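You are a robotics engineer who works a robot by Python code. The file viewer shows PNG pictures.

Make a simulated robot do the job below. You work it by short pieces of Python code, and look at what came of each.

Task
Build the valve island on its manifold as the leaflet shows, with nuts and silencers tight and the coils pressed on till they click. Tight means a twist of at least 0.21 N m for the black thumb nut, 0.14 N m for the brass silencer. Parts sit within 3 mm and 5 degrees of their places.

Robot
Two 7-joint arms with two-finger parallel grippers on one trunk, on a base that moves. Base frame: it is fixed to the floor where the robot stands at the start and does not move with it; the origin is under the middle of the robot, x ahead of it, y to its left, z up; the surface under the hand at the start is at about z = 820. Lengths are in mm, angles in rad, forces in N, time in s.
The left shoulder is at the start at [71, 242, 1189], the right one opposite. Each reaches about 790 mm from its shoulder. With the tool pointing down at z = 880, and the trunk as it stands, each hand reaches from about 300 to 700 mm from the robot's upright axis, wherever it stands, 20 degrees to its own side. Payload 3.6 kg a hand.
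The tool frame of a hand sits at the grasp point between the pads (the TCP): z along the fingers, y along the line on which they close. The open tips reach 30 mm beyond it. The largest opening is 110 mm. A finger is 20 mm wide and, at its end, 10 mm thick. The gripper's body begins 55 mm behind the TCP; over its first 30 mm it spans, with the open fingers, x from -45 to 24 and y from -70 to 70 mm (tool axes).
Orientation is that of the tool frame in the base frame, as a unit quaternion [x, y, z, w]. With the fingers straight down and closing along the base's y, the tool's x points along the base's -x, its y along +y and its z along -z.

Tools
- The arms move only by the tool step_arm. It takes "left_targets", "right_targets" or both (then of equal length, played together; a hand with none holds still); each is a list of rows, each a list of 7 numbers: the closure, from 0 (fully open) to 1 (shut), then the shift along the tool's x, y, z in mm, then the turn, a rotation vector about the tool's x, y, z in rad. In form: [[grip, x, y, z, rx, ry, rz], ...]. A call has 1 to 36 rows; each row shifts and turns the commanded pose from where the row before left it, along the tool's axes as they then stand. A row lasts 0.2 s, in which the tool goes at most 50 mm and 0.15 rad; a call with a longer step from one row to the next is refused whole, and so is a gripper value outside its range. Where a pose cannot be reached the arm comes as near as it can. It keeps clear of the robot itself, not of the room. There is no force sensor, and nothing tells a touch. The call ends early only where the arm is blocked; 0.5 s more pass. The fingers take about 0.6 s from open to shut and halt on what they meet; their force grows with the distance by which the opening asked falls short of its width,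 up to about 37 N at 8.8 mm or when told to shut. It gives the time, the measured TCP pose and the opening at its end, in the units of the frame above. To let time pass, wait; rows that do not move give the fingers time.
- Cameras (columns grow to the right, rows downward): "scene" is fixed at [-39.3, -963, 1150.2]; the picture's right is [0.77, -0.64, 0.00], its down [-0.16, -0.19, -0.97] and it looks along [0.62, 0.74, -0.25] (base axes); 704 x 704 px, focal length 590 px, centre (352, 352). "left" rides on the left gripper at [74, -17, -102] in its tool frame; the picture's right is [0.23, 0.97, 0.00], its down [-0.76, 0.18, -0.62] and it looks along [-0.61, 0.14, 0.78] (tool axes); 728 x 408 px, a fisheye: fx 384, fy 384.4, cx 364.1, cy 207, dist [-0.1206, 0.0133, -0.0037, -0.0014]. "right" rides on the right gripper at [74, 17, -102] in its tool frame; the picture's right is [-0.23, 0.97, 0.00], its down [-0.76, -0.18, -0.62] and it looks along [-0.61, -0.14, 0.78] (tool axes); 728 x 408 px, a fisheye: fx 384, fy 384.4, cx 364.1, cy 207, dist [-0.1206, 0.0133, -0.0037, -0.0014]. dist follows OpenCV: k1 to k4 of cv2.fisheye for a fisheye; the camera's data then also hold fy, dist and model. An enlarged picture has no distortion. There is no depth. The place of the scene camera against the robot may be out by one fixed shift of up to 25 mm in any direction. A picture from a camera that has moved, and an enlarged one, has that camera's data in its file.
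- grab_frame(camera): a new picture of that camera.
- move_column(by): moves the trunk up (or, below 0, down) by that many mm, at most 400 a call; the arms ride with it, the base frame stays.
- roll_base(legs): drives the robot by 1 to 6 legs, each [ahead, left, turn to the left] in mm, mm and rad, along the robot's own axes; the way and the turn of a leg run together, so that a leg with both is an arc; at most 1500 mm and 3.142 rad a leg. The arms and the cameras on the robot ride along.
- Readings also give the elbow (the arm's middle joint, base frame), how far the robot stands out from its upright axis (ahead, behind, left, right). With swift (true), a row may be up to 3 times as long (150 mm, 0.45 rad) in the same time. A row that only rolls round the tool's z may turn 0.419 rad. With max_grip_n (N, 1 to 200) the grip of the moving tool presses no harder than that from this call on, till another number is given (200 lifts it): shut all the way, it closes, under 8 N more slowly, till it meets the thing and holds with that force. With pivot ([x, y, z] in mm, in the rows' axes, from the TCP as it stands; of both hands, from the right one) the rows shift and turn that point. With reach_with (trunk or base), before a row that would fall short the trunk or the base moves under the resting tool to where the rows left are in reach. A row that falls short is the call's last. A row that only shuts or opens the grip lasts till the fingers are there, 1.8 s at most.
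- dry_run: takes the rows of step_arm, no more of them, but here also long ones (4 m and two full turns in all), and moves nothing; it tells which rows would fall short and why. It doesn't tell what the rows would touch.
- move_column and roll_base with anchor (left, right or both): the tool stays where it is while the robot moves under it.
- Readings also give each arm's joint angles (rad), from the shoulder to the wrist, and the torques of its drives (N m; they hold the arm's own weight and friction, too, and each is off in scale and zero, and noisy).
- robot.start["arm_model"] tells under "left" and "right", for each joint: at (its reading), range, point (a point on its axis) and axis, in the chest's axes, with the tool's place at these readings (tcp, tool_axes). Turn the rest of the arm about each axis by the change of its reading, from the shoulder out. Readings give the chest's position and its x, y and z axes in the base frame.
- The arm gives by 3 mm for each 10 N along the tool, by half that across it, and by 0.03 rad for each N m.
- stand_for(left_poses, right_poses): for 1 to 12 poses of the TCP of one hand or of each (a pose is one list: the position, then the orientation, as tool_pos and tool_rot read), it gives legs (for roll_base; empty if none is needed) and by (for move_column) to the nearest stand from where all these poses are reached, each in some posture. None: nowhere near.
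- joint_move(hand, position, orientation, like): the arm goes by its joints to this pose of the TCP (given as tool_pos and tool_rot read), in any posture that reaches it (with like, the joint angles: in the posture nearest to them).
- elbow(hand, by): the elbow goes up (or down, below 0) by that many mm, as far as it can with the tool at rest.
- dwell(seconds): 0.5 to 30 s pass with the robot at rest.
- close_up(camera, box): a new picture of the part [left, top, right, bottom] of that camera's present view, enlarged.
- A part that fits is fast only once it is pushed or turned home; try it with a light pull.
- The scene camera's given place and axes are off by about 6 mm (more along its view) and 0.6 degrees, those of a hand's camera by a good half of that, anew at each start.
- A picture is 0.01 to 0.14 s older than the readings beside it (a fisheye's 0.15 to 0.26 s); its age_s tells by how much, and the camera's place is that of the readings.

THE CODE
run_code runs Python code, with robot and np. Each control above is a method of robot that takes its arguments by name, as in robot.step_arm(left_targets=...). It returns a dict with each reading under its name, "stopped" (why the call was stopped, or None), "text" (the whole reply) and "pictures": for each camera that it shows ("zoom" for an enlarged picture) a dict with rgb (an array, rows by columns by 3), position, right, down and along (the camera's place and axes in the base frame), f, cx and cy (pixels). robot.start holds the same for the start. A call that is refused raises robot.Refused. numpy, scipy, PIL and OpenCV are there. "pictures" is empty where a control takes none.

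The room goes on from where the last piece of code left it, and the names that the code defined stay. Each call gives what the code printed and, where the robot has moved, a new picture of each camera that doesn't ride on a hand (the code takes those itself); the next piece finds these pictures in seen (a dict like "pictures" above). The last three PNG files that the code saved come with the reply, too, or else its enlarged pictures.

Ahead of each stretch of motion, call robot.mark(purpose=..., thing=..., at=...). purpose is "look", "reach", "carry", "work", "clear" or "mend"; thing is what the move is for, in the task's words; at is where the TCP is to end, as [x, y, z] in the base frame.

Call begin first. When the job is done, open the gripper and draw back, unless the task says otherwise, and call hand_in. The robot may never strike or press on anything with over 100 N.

Request:
begin()

```text
The code runs in /workdir/runs/start0.
time: 0.0
left_tool_pos: [409.7, -47.1, 1196.2]
left_tool_rot: [-0.001, 1.0, 0.0, 0.0]
left_grip_width: 110.0
left_joint angles: [2.354, 0.051, -1.705, 1.457, -1.536, 1.897, -2.391]
left_joint torques: [13.22, 4.4, 6.22, -2.52, 0.05, 0.01, -0.06]
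left_elbow: [323.6, 229.1, 1371.9]
right_tool_pos: [304.5, -364.1, 1170.4]
right_tool_rot: [0.0, 1.0, 0.0, 0.0]
right_grip_width: 109.6
right_joint angles: [0.417, 2.484, -0.124, 2.241, 2.859, -1.478, 0.752]
right_joint torques: [3.59, 6.87, 4.83, -4.85, 0.06, 0.02, -0.12]
right_elbow: [31.5, -433.1, 1432.4]
trunk travel left (down, up): [-305.0, 459.0]
robot x, y, heading: [-0.5, 0.8, 0.004]
stands out: [468.0, 270.0, 301.0, 509.0]
chest position: [52.3, -1.1, 1192.0]
chest axes: [[0.9896, 0.0, -0.1438], [0.0, 1.0, 0.0002], [0.1438, -0.0002, 0.9896]]
at 0 s; pictures: scene
```

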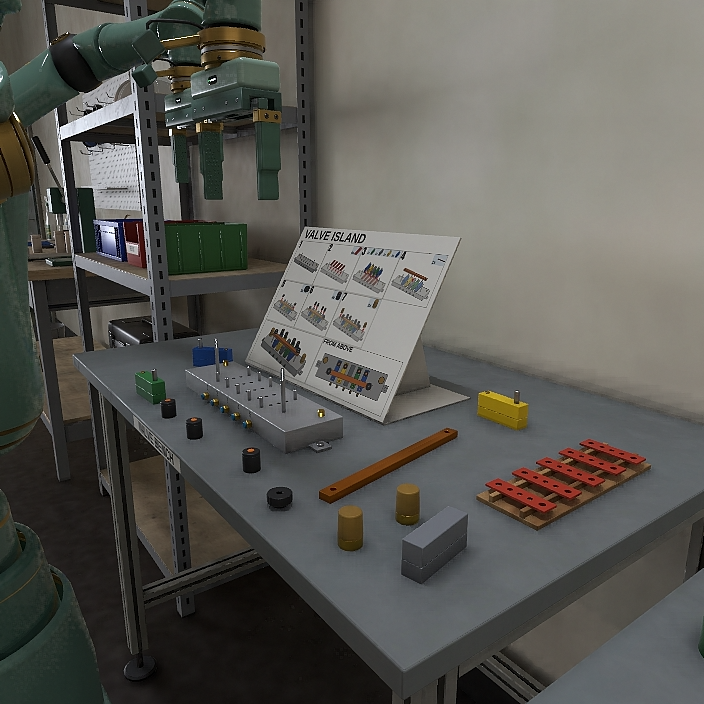

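```python
from PIL import Image
import os, json
print(robot.start.keys())
print(robot.start['text'] if 'text' in robot.start else '')
print(robot.start['arm_model'])
def save(p,name):
    Image.fromarray(np.asarray(p['rgb']).astype(np.uint8)).save(name)
r=robot.close_up(camera='scene',box=[240,215,470,445])
print(r['pictures'].keys())
p=r['pictures']['zoom']; print({k:v for k,v in p.items() if k!='rgb'}, p['rgb'].shape)
save(p,'leaf.png')
for c in ['left','right']:
    r=robot.grab_frame(camera=c)
    p=r['pictures'][c]; print({k:v for k,v in p.items() if k!='rgb'})
    save(p,c+'0.png')
```

```text
dict_keys(['stopped', 'text', 'time', 'left_tool_pos', 'left_tool_rot', 'left_grip_width', 'left_joint angles', 'left_joint torques', 'left_elbow', 'right_tool_pos', 'right_tool_rot', 'right_grip_width', 'right_joint angles', 'right_joint torques', 'right_elbow', 'trunk travel left (down, up)', 'robot x, y, heading', 'stands out', 'chest position', 'chest axes', 'pictures', 'arm_model'])
time: 0.0
left_tool_pos: [409.7, -47.1, 1196.2]
left_tool_rot: [-0.001, 1.0, 0.0, 0.0]
left_grip_width: 110.0
left_joint angles: [2.354, 0.051, -1.705, 1.457, -1.536, 1.897, -2.391]
left_joint torques: [13.22, 4.4, 6.22, -2.52, 0.05, 0.01, -0.06]
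left_elbow: [323.6, 229.1, 1371.9]
right_tool_pos: [304.5, -364.1, 1170.4]
right_tool_rot: [0.0, 1.0, 0.0, 0.0]
right_grip_width: 109.6
right_joint angles: [0.417, 2.484, -0.124, 2.241, 2.859, -1.478, 0.752]
right_joint torques: [3.59, 6.87, 4.83, -4.85, 0.06, 0.02, -0.12]
right_elbow: [31.5, -433.1, 1432.4]
trunk travel left (down, up): [-305.0, 459.0]
robot x, y, heading: [-0.5, 0.8, 0.004]
stands out: [468.0, 270.0, 301.0, 509.0]
chest position: [52.3, -1.1, 1192.0]
chest axes: [[0.9896, 0.0, -0.1438], [0.0, 1.0, 0.0002], [0.1438, -0.0002, 0.9896]]
{'left': {'at': [2.35375, 0.05114, -1.70571, 1.45683, -1.53606, 1.89735, -2.3911], 'range': [[-1.15192, 2.96706], [-0.40143, 2.56563], [-2.56563, 2.56563], [0.03491, 2.51327], [-2.86234, 2.86234], [-2.86234, 2.86234], [-3.00197, 3.00197]], 'point': [[19.5, 173.9, 0.2], [19.5, 241.9, 0.2], [85.7, 246.7, 66.1], [244.1, 229.0, 218.3], [283.5, 143.7, 240.9], [324.7, -47.7, 245.0], [332.7, -47.7, 190.6]], 'axis': [[0.0, -1.0, 0.0002], [-0.7057, 0.0001, 0.7085], [-0.7076, -0.0512, -0.7048], [0.6944, 0.1342, -0.7069], [-0.2104, 0.9774, -0.0211], [0.5112, 0.6343, 0.5799], [-0.1443, 0.0001, 0.9895]], 'slides': [False, False, False, False, False, False, False], 'tcp': [352.1, -47.7, 57.0], 'tool_axes': [[-0.9895, -0.0017, -0.1443], [-0.0016, 1.0, -0.0004], [0.1443, -0.0001, -0.9895]]}, 'right': {'at': [0.41748, 2.48378, -0.12409, 2.2403, 2.85955, -1.47794, 0.75206], 'range': [[-1.15192, 2.96706], [-0.40143, 2.56563], [-2.56563, 2.56563], [0.03491, 2.51327], [-2.86234, 2.86234], [-2.86234, 2.86234], [-3.00197, 3.00197]], 'point': [[19.5, -173.5, 0.2], [19.5, -241.5, 0.2], [-10.6, -298.7, 68.0], [-53.4, -435.1, 235.7], [42.3, -422.9, 241.0], [225.4, -363.7, 204.3], [233.3, -363.7, 149.8]], 'axis': [[0.0, -1.0, 0.0002], [-0.9139, 0.0, -0.4058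], [-0.3212, -0.6112, 0.7234], [-0.133, 0.7854, 0.6046], [0.9345, 0.3025, -0.1874], [0.6576, -0.632, -0.41], [0.1437, 0.0001, -0.9896]], 'slides': [False, False, False, False, False, False, False], 'tcp': [252.7, -363.7, 16.2], 'tool_axes': [[-0.9896, -0.0006, -0.1437], [-0.0006, 1.0, 0.0], [0.1437, 0.0001, -0.9896]]}}
dict_keys(['zoom'])
{'position': array([ -39.3, -963. , 1150.2]), 'right': array([ 0.767 , -0.6416,  0.    ]), 'down': array([-0.1625, -0.1942, -0.9674]), 'along': array([ 0.6207,  0.742 , -0.2532]), 'f': 1804.8, 'cx': 342.8, 'cy': 419.3, 'age_s': 0.024} (704, 704, 3)
{'position': array([ 335.8,  -67.2, 1298.1]), 'right': array([-2.294e-01,  9.734e-01, -9.000e-04]), 'down': array([0.7606, 0.1799, 0.6238]), 'along': array([ 0.6073,  0.1424, -0.7816]), 'f': 384.0, 'cx': 364.1, 'cy': 207.0, 'fy': 384.4, 'dist': array([-0.1206,  0.0133, -0.0037, -0.0014]), 'model': 'fisheye', 'age_s': 0.225}
{'position': array([ 231.4, -345.5, 1272.7]), 'right': array([ 2.263e-01,  9.741e-01, -5.000e-04]), 'down': array([ 0.7618, -0.1766,  0.6233]), 'along': array([ 0.607 , -0.1414, -0.782 ]), 'f': 384.0, 'cx': 364.1, 'cy': 207.0, 'fy': 384.4, 'dist': array([-0.1206,  0.0133, -0.0037, -0.0014]), 'model': 'fisheye', 'age_s': 0.188}
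at 0 s; pictures: leaf.png, left0.png, right0.png
```

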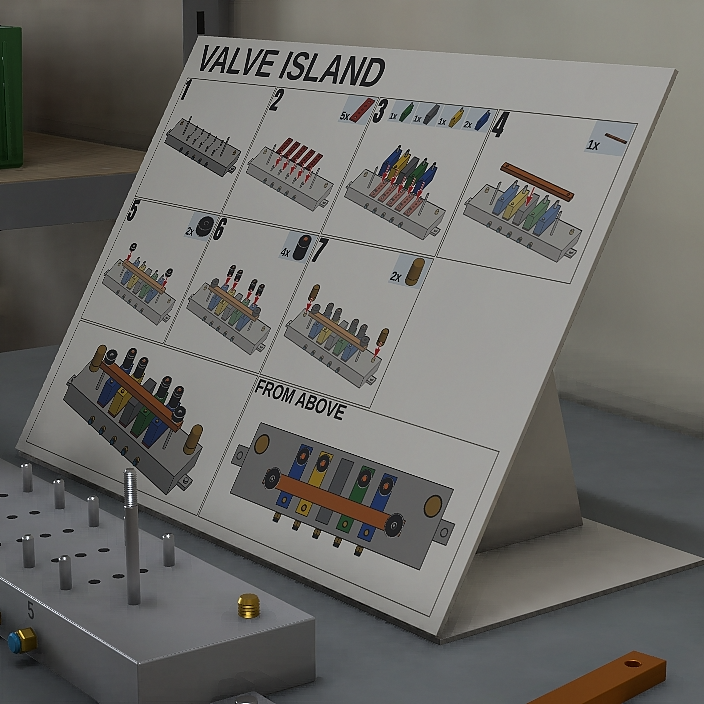

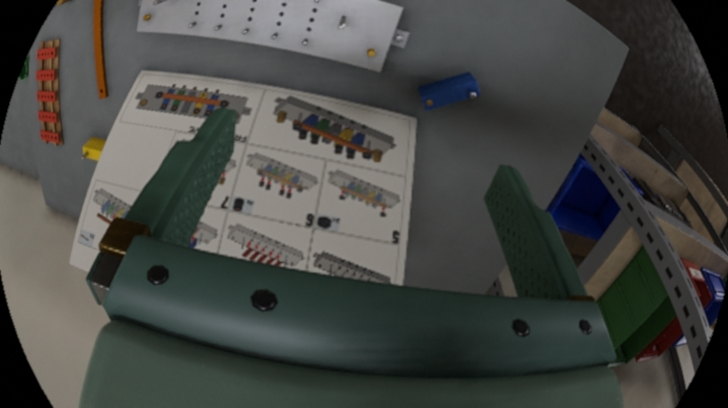

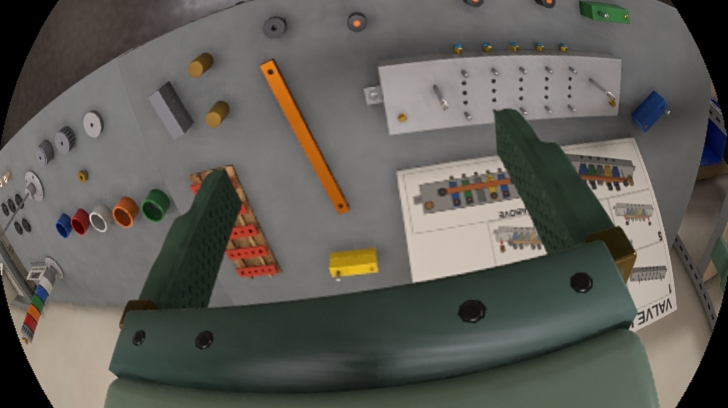

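```python
def zoom(cam,box,name):
    r=robot.close_up(camera=cam,box=box)
    p=r['pictures']['zoom']; save(p,name); return p
zoom('scene',[285,235,405,315],'z1.png')
zoom('scene',[345,230,465,330],'z2.png')
zoom('scene',[265,270,385,350],'z3.png')
```

```text
at 0 s; pictures: z1.png, z2.png, z3.png
```

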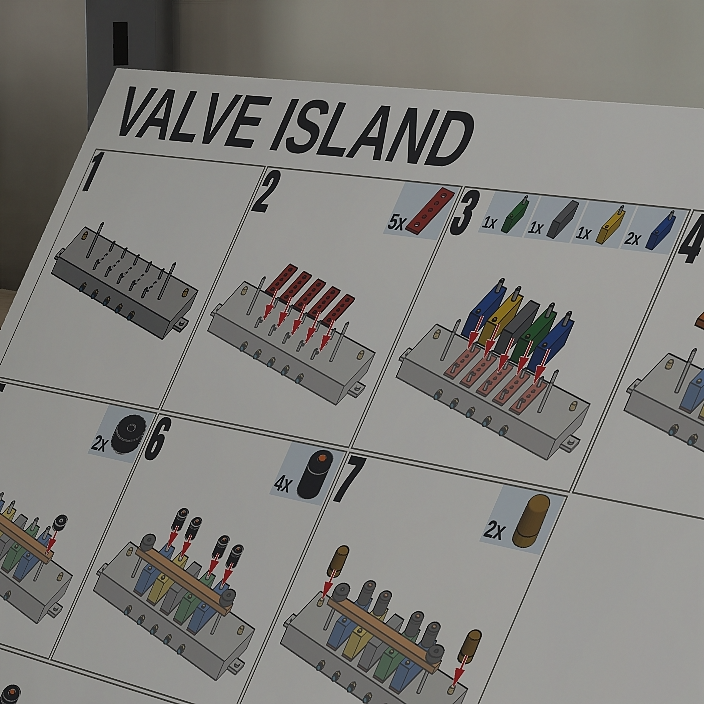

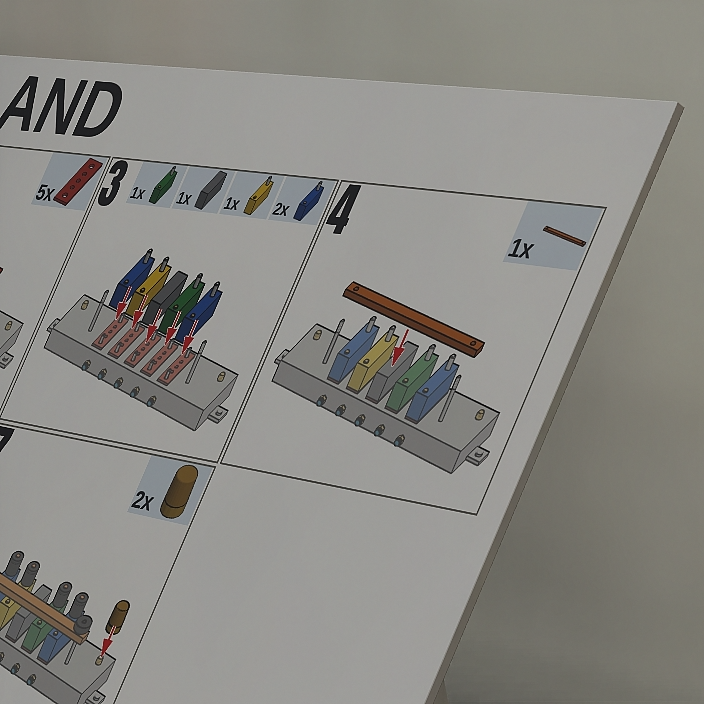

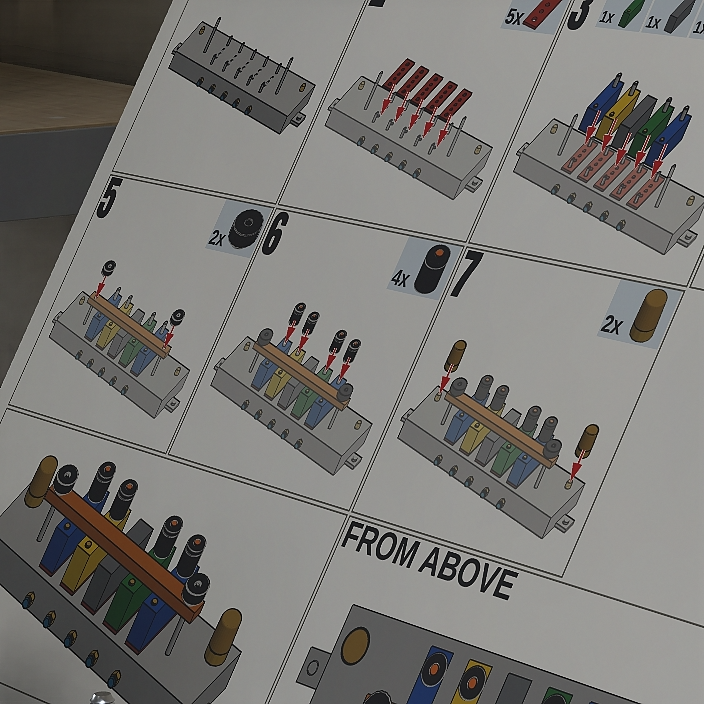

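```python
zoom('scene',[300,330,410,420],'z1.png')
zoom('scene',[240,310,330,390],'z2.png')
zoom('scene',[170,320,350,470],'z3.png')
```

```text
at 0 s; pictures: z1.png, z2.png, z3.png
```

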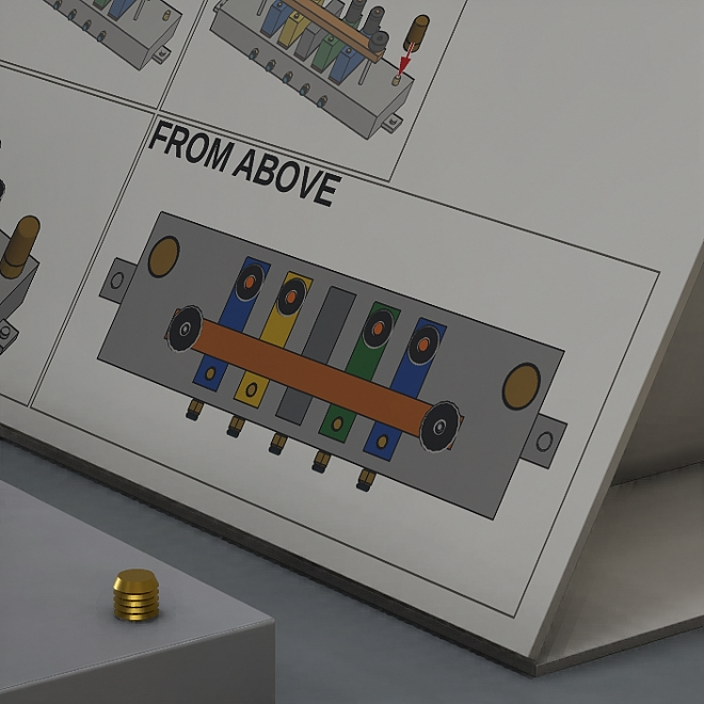

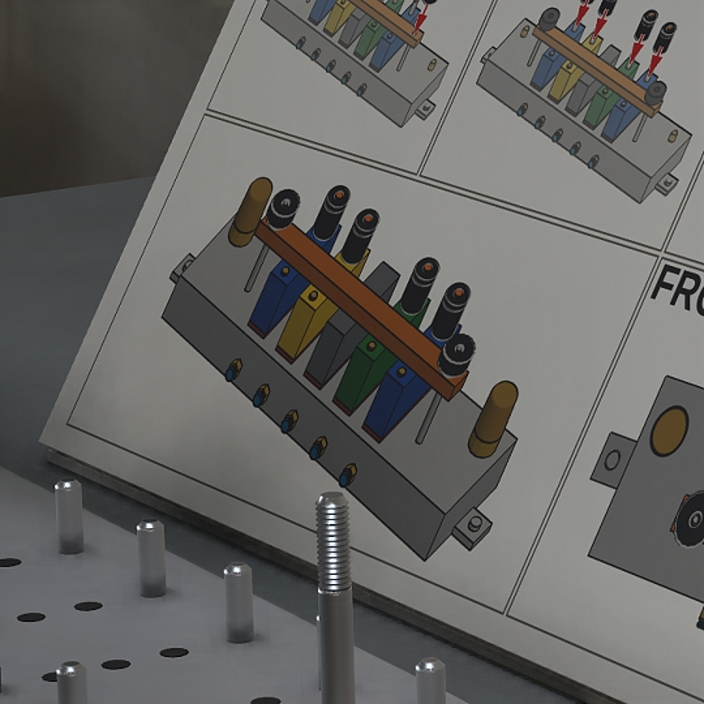

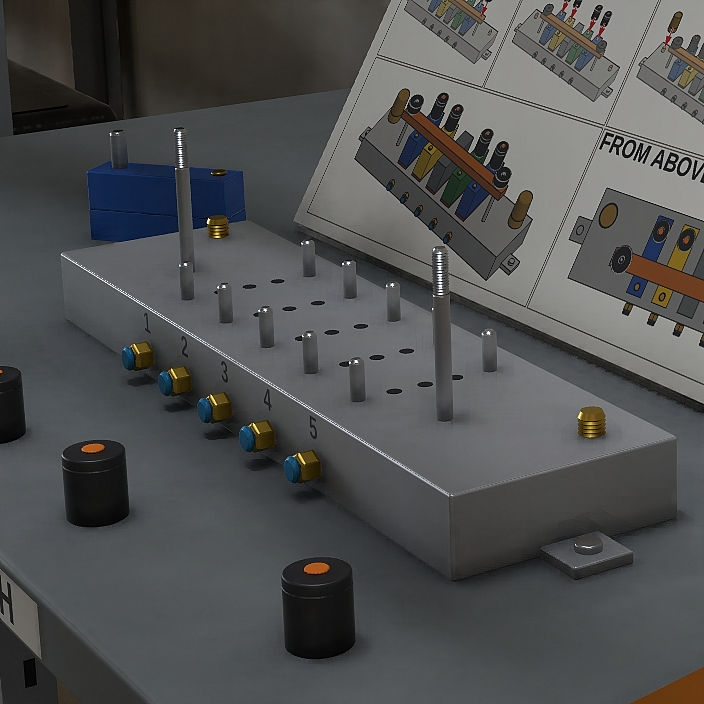

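```python
zoom('scene',[60,300,260,500],'z1.png')
zoom('scene',[240,420,480,620],'z2.png')
zoom('scene',[440,360,680,560],'z3.png')
```

```text
at 0 s; pictures: z1.png, z2.png, z3.png
```

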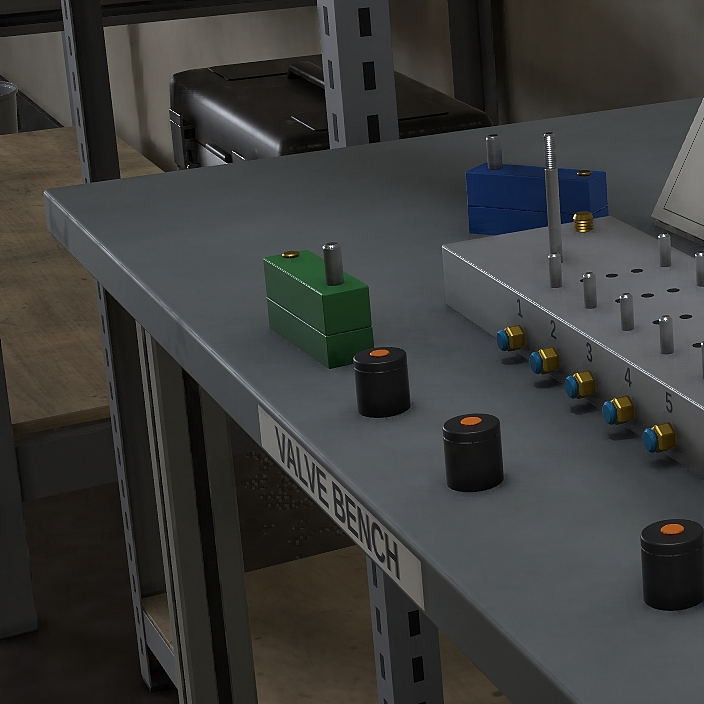

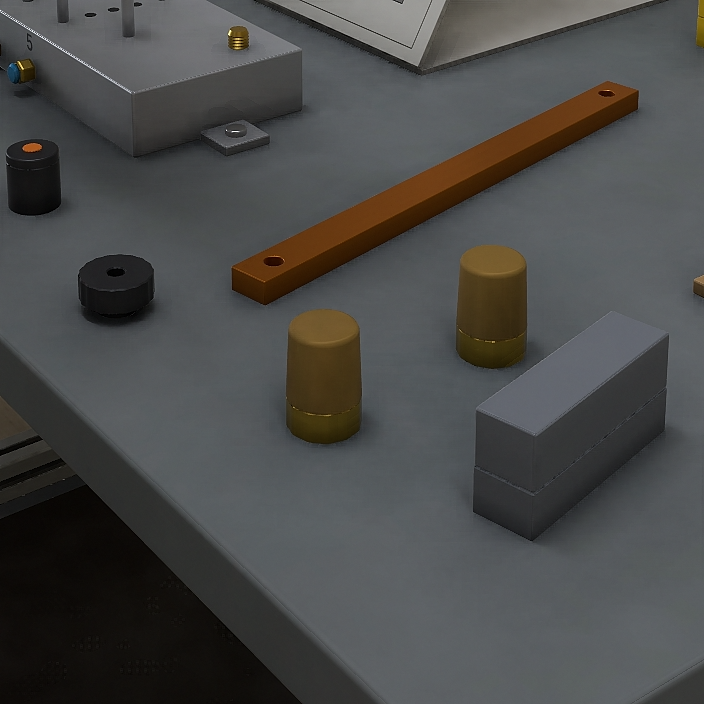

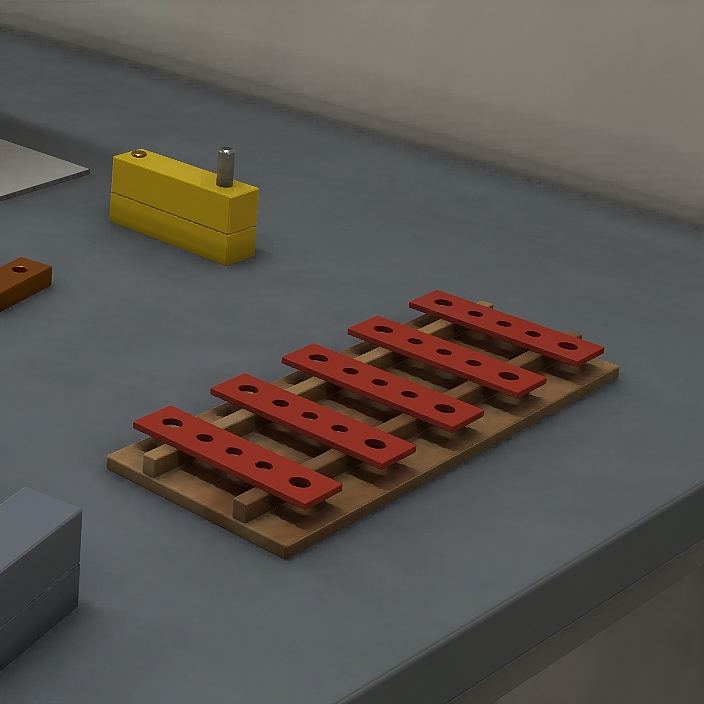

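```python
p=zoom('right',[330,0,728,220],'z1.png'); print({k:v for k,v in p.items() if k!='rgb'}, p['rgb'].shape)
zoom('right',[100,0,420,310],'z2.png')
zoom('left',[330,0,728,220],'z3.png')
```

```text
{'position': array([ 231.4, -345.5, 1272.7]), 'right': array([ 2.263e-01,  9.741e-01, -5.000e-04]), 'down': array([ 0.7618, -0.1766,  0.6233]), 'along': array([ 0.607 , -0.1414, -0.782 ]), 'f': 323.8, 'cx': 33.5, 'cy': 694.3, 'age_s': 0.188} (728, 728, 3)
at 0 s; pictures: z1.png, z2.png, z3.png
```

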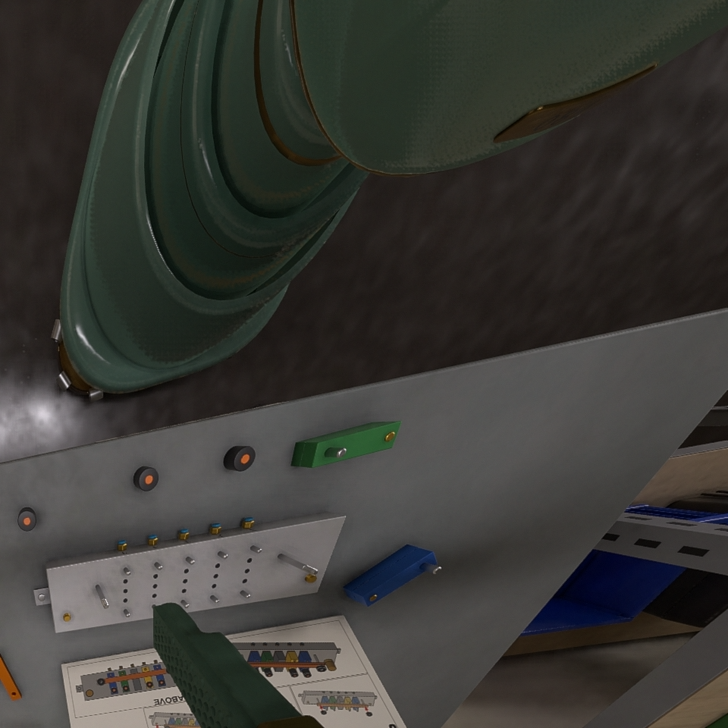

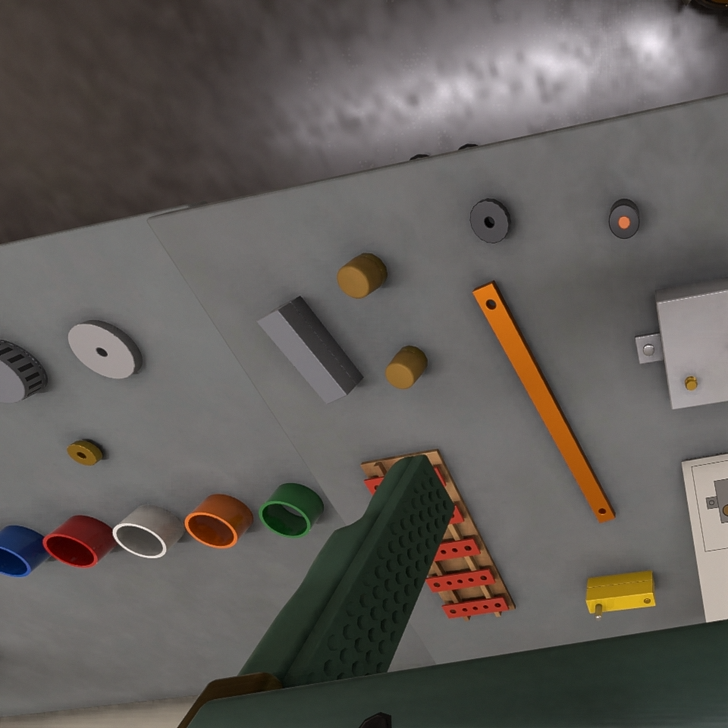

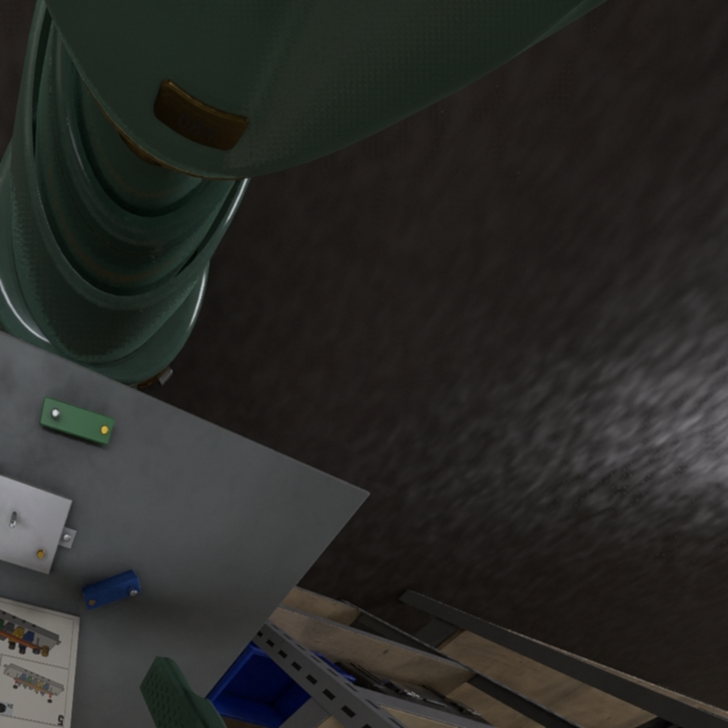

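```python
zoom('left',[0,0,330,330],'z1.png')
zoom('right',[0,60,260,380],'z2.png')
zoom('scene',[20,130,320,430],'z3.png')
```

```text
at 0 s; pictures: z1.png, z2.png, z3.png
```

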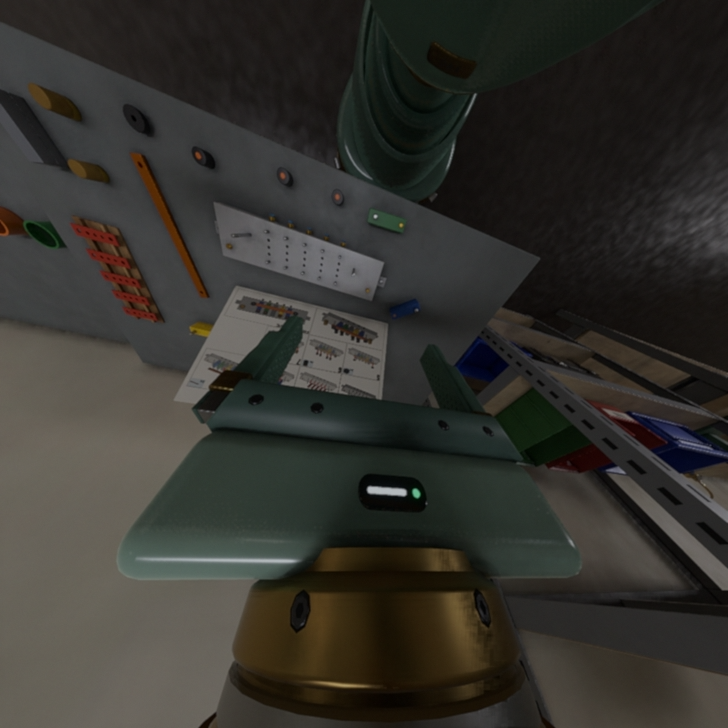

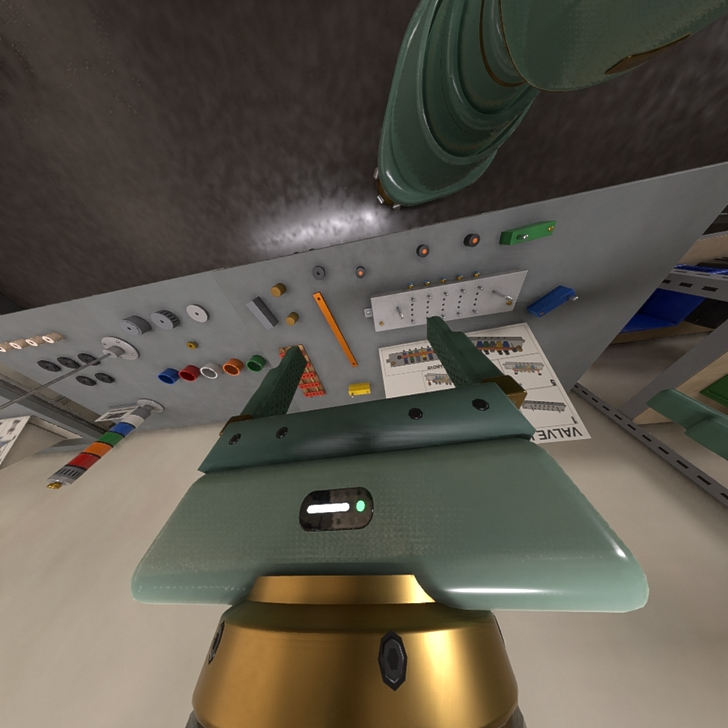

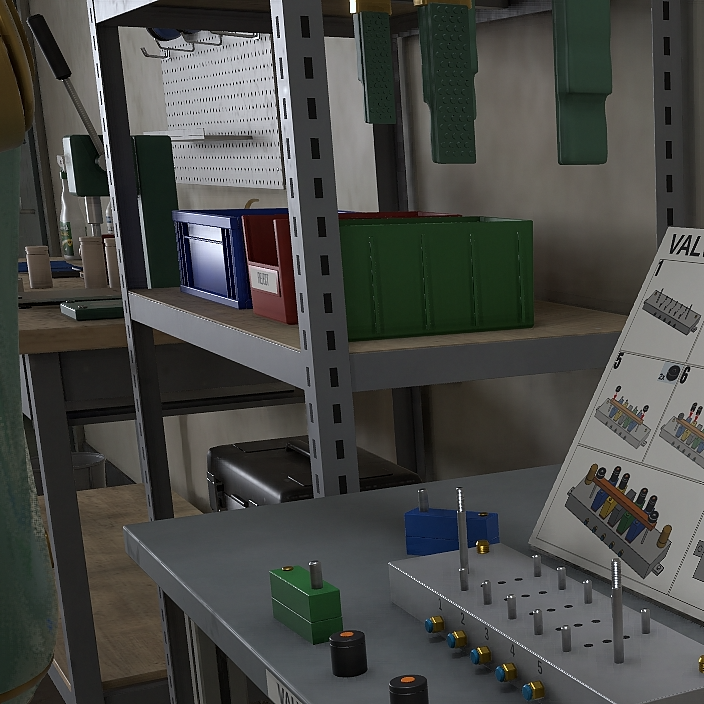

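```python
import cv2
from scipy.spatial.transform import Rotation as Rot
np.set_printoptions(precision=1,suppress=True,linewidth=150)
def ray(p,u,v):
    if p.get('model')=='fisheye':
        K=np.array([[p['f'],0,p['cx']],[0,p['fy'],p['cy']],[0,0,1.]])
        xy=cv2.fisheye.undistortPoints(np.array([[[u,v]]],float),K,np.array(p['dist'],float))[0,0]
    else:
        xy=np.array([(u-p['cx'])/p['f'],(v-p['cy'])/p['f']])
    d=np.array(p['right'])*xy[0]+np.array(p['down'])*xy[1]+np.array(p['along'])
    return np.array(p['position'],float),d/np.linalg.norm(d)
def onz(p,u,v,z):
    o,d=ray(p,u,v); return o+d*(z-o[2])/d[2]
def proj(p,X):
    X=np.atleast_2d(np.array(X,float))-np.array(p['position'])
    c=np.stack([X@p['right'],X@p['down'],X@p['along']],1)
    if p.get('model')=='fisheye':
        r=np.hypot(c[:,0],c[:,1]); th=np.arctan2(r,c[:,2]); k=p['dist']
        td=th*(1+k[0]*th**2+k[1]*th**4+k[2]*th**6+k[3]*th**8)
        return np.stack([p['cx']+p['f']*td*c[:,0]/r,p['cy']+p['fy']*td*c[:,1]/r],1)
    return np.stack([p['cx']+p['f']*c[:,0]/c[:,2],p['cy']+p['f']*c[:,1]/c[:,2]],1)
def tri(rays):
    A=np.zeros((3,3));b=np.zeros(3)
    for o,d in rays:
        M=np.eye(3)-np.outer(d,d);A+=M;b+=M@o
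    X=np.linalg.solve(A,b)
    return X,[np.linalg.norm(np.cross(X-o,d)) for o,d in rays]
S0=robot.start['pictures']['scene']
L0=robot.grab_frame(camera='left')['pictures']['left']
R0=robot.grab_frame(camera='right')['pictures']['right']
for n,(u,v) in dict(tabFL=(73,354),tabFR=(405,671),tabBL=(243,329),leafL=(246,364),leafR=(383,422),leafB=(470,398),green=(150,400),blue=(212,364),c1=(168,415),c2=(194,436),c3=(251,469),nut=(280,504),sil1=(350,544),sil2=(407,520),grey=(435,563),barN=(331,497),barF=(450,438),yellow=(503,422),rack1=(477,498),rack2=(537,529),rack3=(651,468),manFR=(286,453),manBR=(343,437)).items():
    print(n,onz(S0,u,v,820))
print('leaf top', tri([ray(S0,461,237),ray(L0,70,264)]))
for n,(u,v) in dict(nut=(274,26),c3=(356,21),sil1=(200,65),yel=(353,262),leafR=(397,172),leafL=(634,139),manBR=(389,135),blue=(651,110)).items():
    print(n,onz(R0,u,v,830))
```

```text
tabFL [291.8 382.3 820. ]
tabFR [ 216.5 -716.7  820. ]
tabBL [704.3 367.5 820. ]
leafL [540.9  69.6 820. ]
leafR [ 536.4 -348.3  820. ]
leafB [ 725.8 -361.8  820. ]
green [303.6 -22.  820. ]
blue [487.4 114.4 820. ]
c1 [ 297.8 -109.7  820. ]
c2 [ 291.7 -214.6  820. ]
c3 [ 299.7 -359.7  820. ]
nut [ 279.4 -456.9  820. ]
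sil1 [ 289.1 -567.3  820. ]
sil2 [ 364.  -571.6  820. ]
grey [ 330.1 -642.3  820. ]
barN [ 332.8 -480.9  820. ]
barF [ 567.4 -454.7  820. ]
yellow [ 676.5 -465.4  820. ]
rack1 [ 458.6 -589.2  820. ]
rack2 [ 454.3 -670.   820. ]
rack3 [ 688.6 -681.3  820. ]
manFR [ 360.3 -347.8  820. ]
manBR [ 453.1 -354.3  820. ]
leaf top (array([ 675.1, -366.2, 1088.9]), [np.float64(3.5349537779953537), np.float64(3.534953777995751)])
nut [ 283.7 -467.6  830. ]
c3 [ 305.2 -372.5  830. ]
sil1 [ 298.7 -579.2  830. ]
yel [ 686.  -470.5  830. ]
leafR [ 525.1 -367.2  830. ]
leafL [535.2  50.  830. ]
manBR [ 465.6 -366.8  830. ]
blue [481.3  90.1 830. ]
at 0 s; pictures: none, as the robot has not moved
```

```python
def ortho(p,x0,x1,y0,y1,z,s=1.0):
    # image: up = +x, left = +y
    xs=np.arange(x1,x0,-1/s); ys=np.arange(y1,y0,-1/s)
    X,Y=np.meshgrid(xs,ys,indexing='ij')
    P=np.stack([X.ravel(),Y.ravel(),np.full(X.size,z)],1)
    uv=proj(p,P).astype(np.float32)
    bad=((P-p['position'])@p['along'])<1
    uv[bad]=-10
    return cv2.remap(np.asarray(p['rgb']).astype(np.uint8),uv[:,0].reshape(X.shape),uv[:,1].reshape(X.shape),cv2.INTER_CUBIC)
for n,p in dict(z1=S0,z2=L0,z3=R0).items():
    im=ortho(p,150,1000,-800,500,820,0.8).copy()
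    for x in range(200,1000,100):
        cv2.putText(im,str(x),(2,int((1000-x)*0.8)),0,0.4,(255,255,0))
    for y in range(-700,500,100):
        cv2.putText(im,str(y),(int((500-y)*0.8),12),0,0.4,(255,255,0))
    Image.fromarray(im).save(n+'.png')
```

```text
at 0 s; pictures: z1.png, z2.png, z3.png
```

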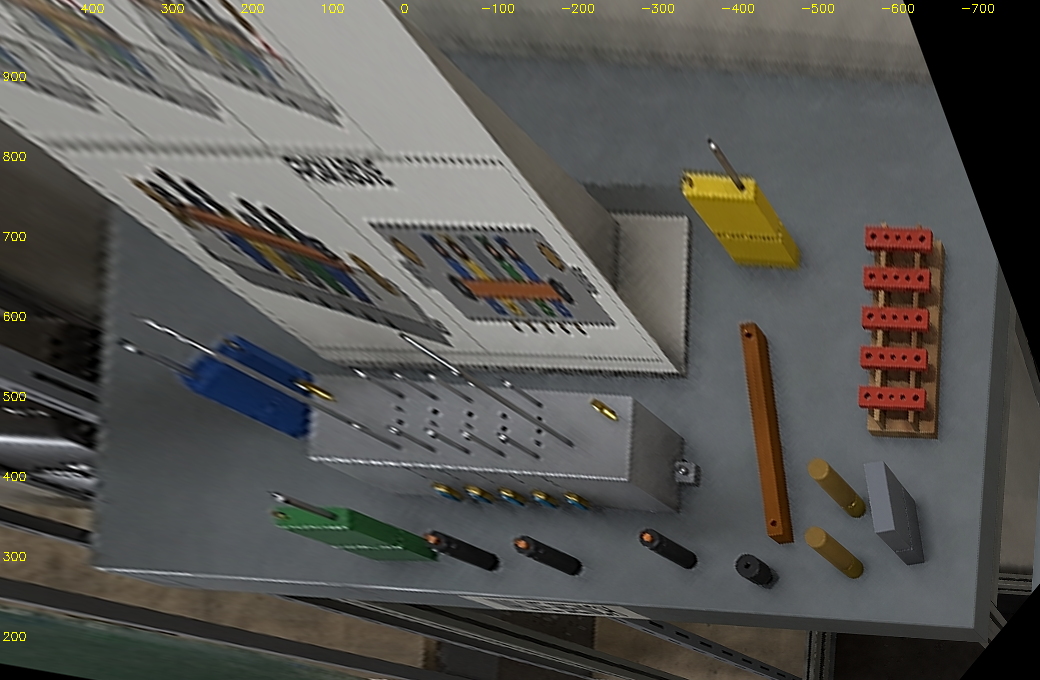

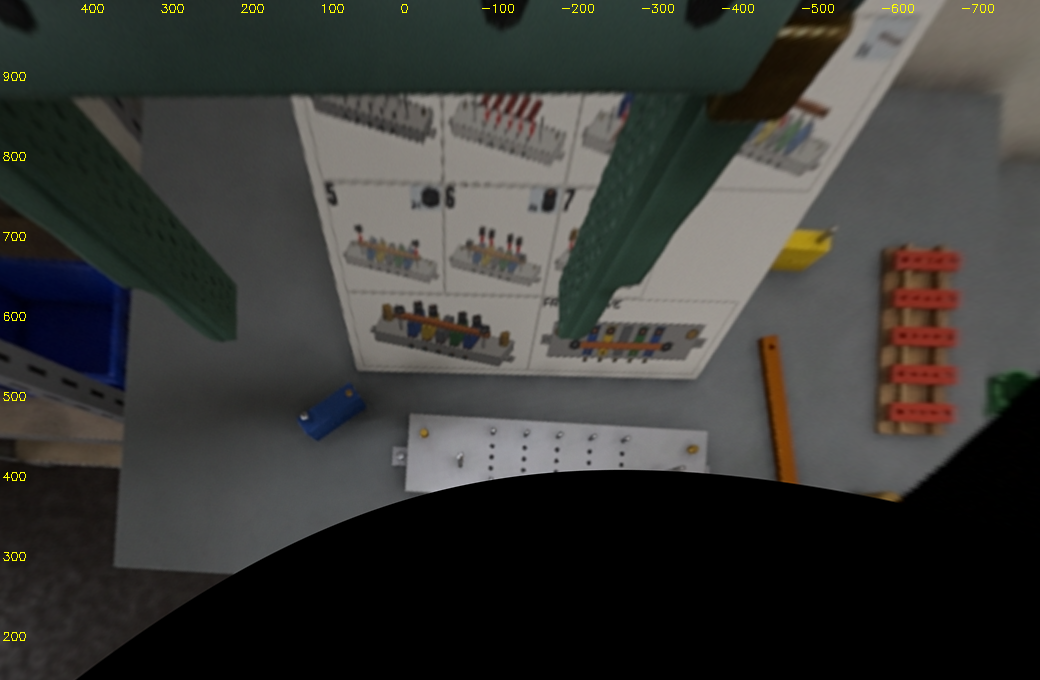

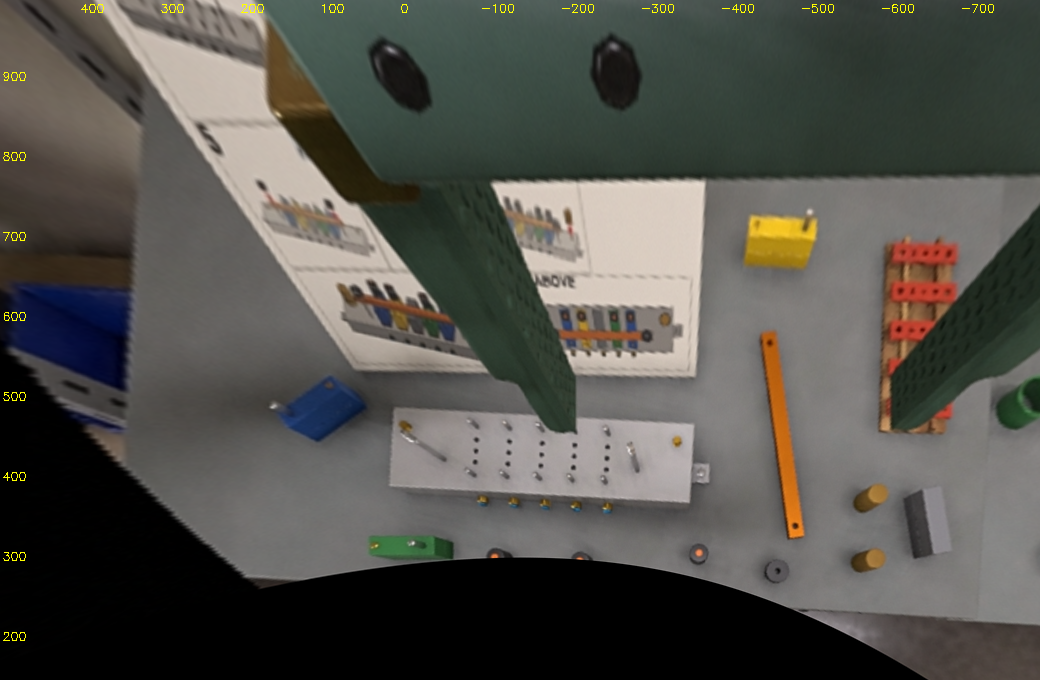

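```python
for n,c,b in [('z1','left',[0,0,728,408]),('z2','right',[0,0,728,408]),('z3','right',[0,120,130,300])]:
    p=zoom(c,b,n+'.png'); print(p['f'],p['cx'],p['cy'],p['rgb'].shape)
```

```text
169.7 363.9 363.9 (728, 728, 3)
169.7 363.9 363.9 (728, 728, 3)
169.7 363.9 363.9 (728, 728, 3)
at 0 s; pictures: z1.png, z2.png, z3.png
```

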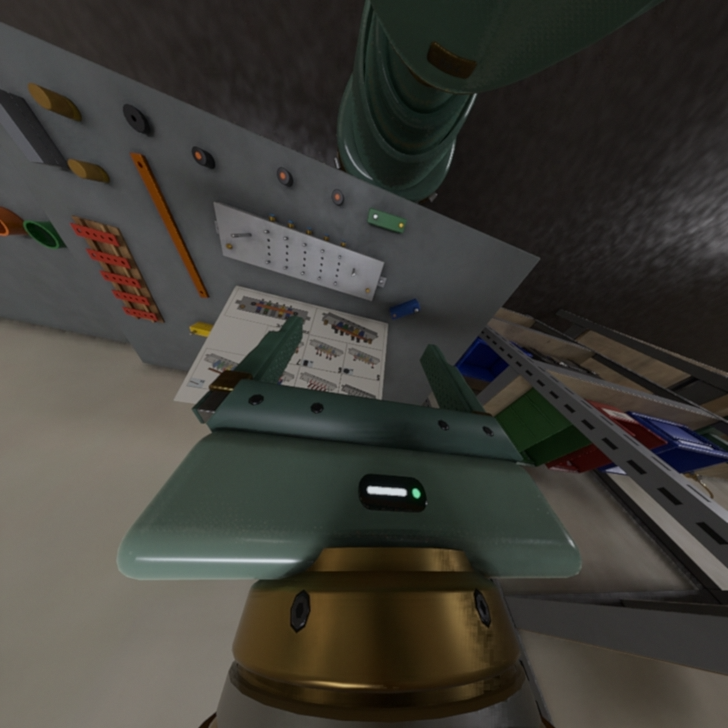

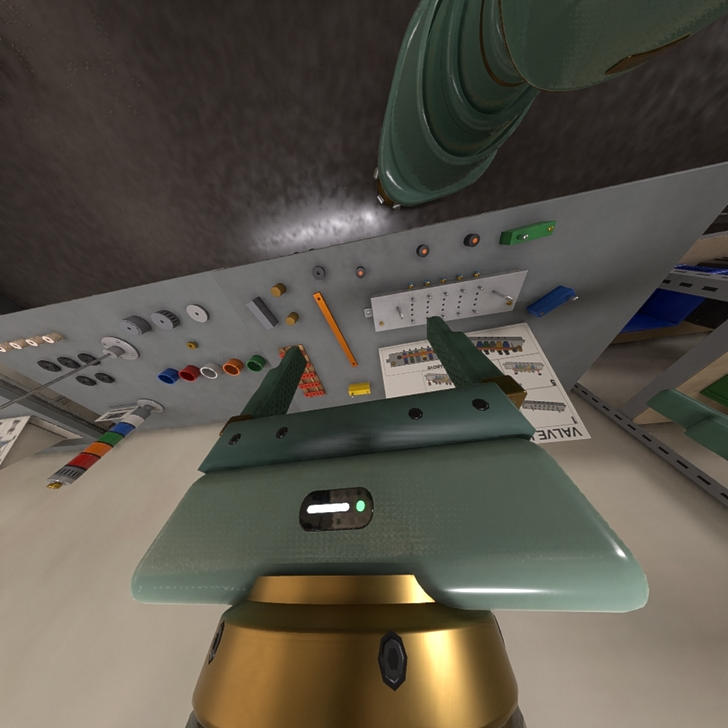

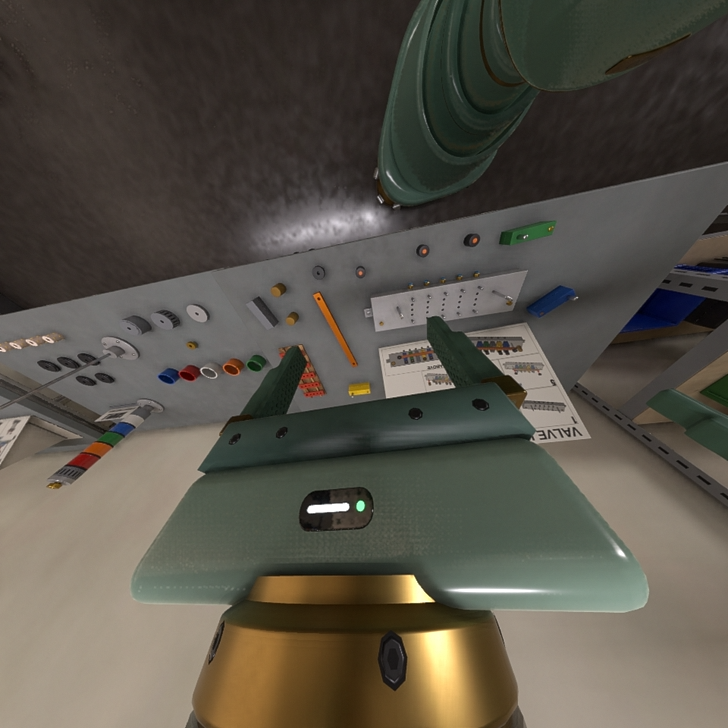

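```python
zoom('scene',[20,180,160,320],'z1.png')
zoom('scene',[380,300,520,440],'z2.png')
zoom('left',[380,100,620,300],'z3.png')
```

```text
at 0 s; pictures: z1.png, z2.png, z3.png
```

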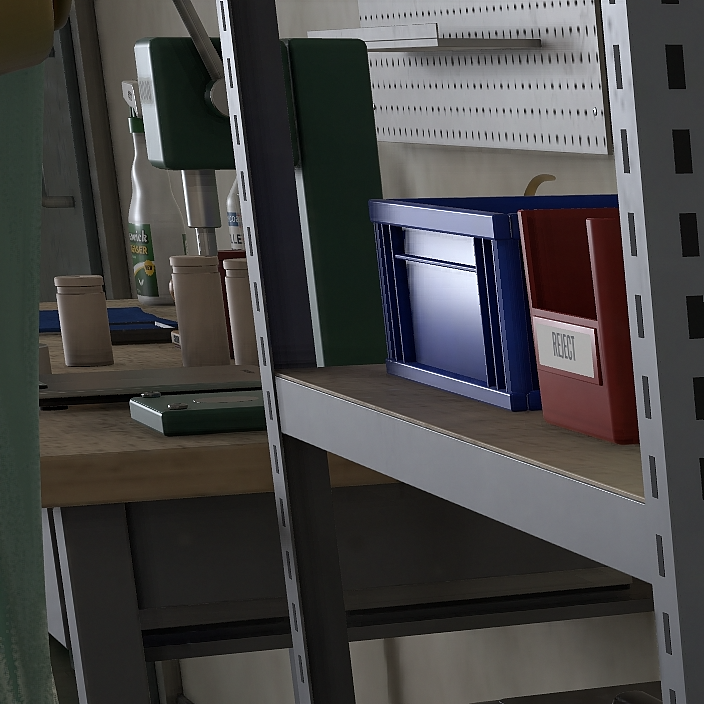

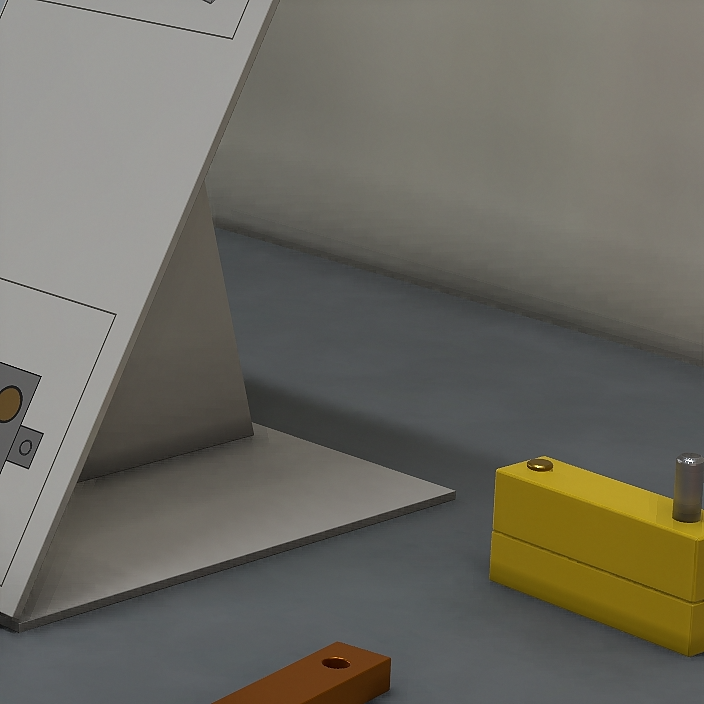

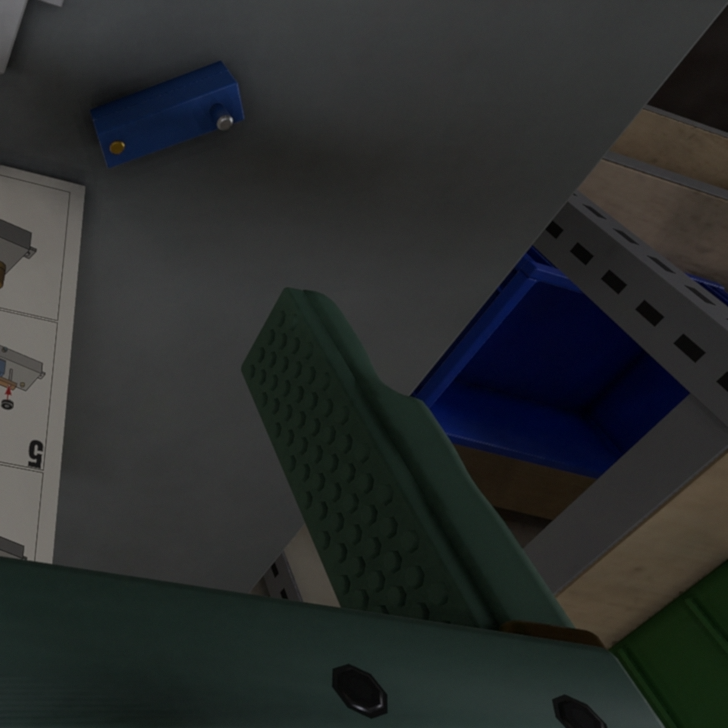

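```python
PICS={}
STATE={'r':robot.start}
def curcam(cam):
    return robot.grab_frame(camera=cam)['pictures'][cam]
def zoom_at(cam,X,half,name,show=None,base=None):
    b=base or curcam(cam)
    u,v=proj(b,X)[0]
    H,W=b['rgb'].shape[:2]
    box=[max(0,u-half),max(0,v-half),min(W,u+half),min(H,v+half)]
    box=[int(round(t)) for t in box]
    r=robot.close_up(camera=cam,box=box)
    p=dict(r['pictures']['zoom']); p['cam']=cam
    if cam!='scene':
        p['tpos']=np.array(r[cam+'_tool_pos']) if cam+'_tool_pos' in r else None
        p['trot']=np.array(r[cam+'_tool_rot']) if cam+'_tool_rot' in r else None
    PICS[name]=p
    if show: save(p,show)
    return p
p=zoom_at('right',[415,-185,855],90,'R0_man','z1.png'); print(p['f'],p['tpos'],p['trot'])
p=zoom_at('left',[440,-150,855],90,'L0_man','z2.png'); print(p['f'],p['tpos'])
p=zoom_at('scene',[415,-175,865],60,'S_man','z3.png'); print(p['f'])
r=robot.close_up(camera='right',box=[300,100,400,200]); print(r.keys()); print(r['text'])
```

```text
842.5 None None
1160.6 None
3459.2
dict_keys(['stopped', 'text', '6.91 times; it has an f, cx and cy of its own', 'pictures'])
6.91 times; it has an f, cx and cy of its own
at 0 s; pictures: z1.png, z2.png, z3.png
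```

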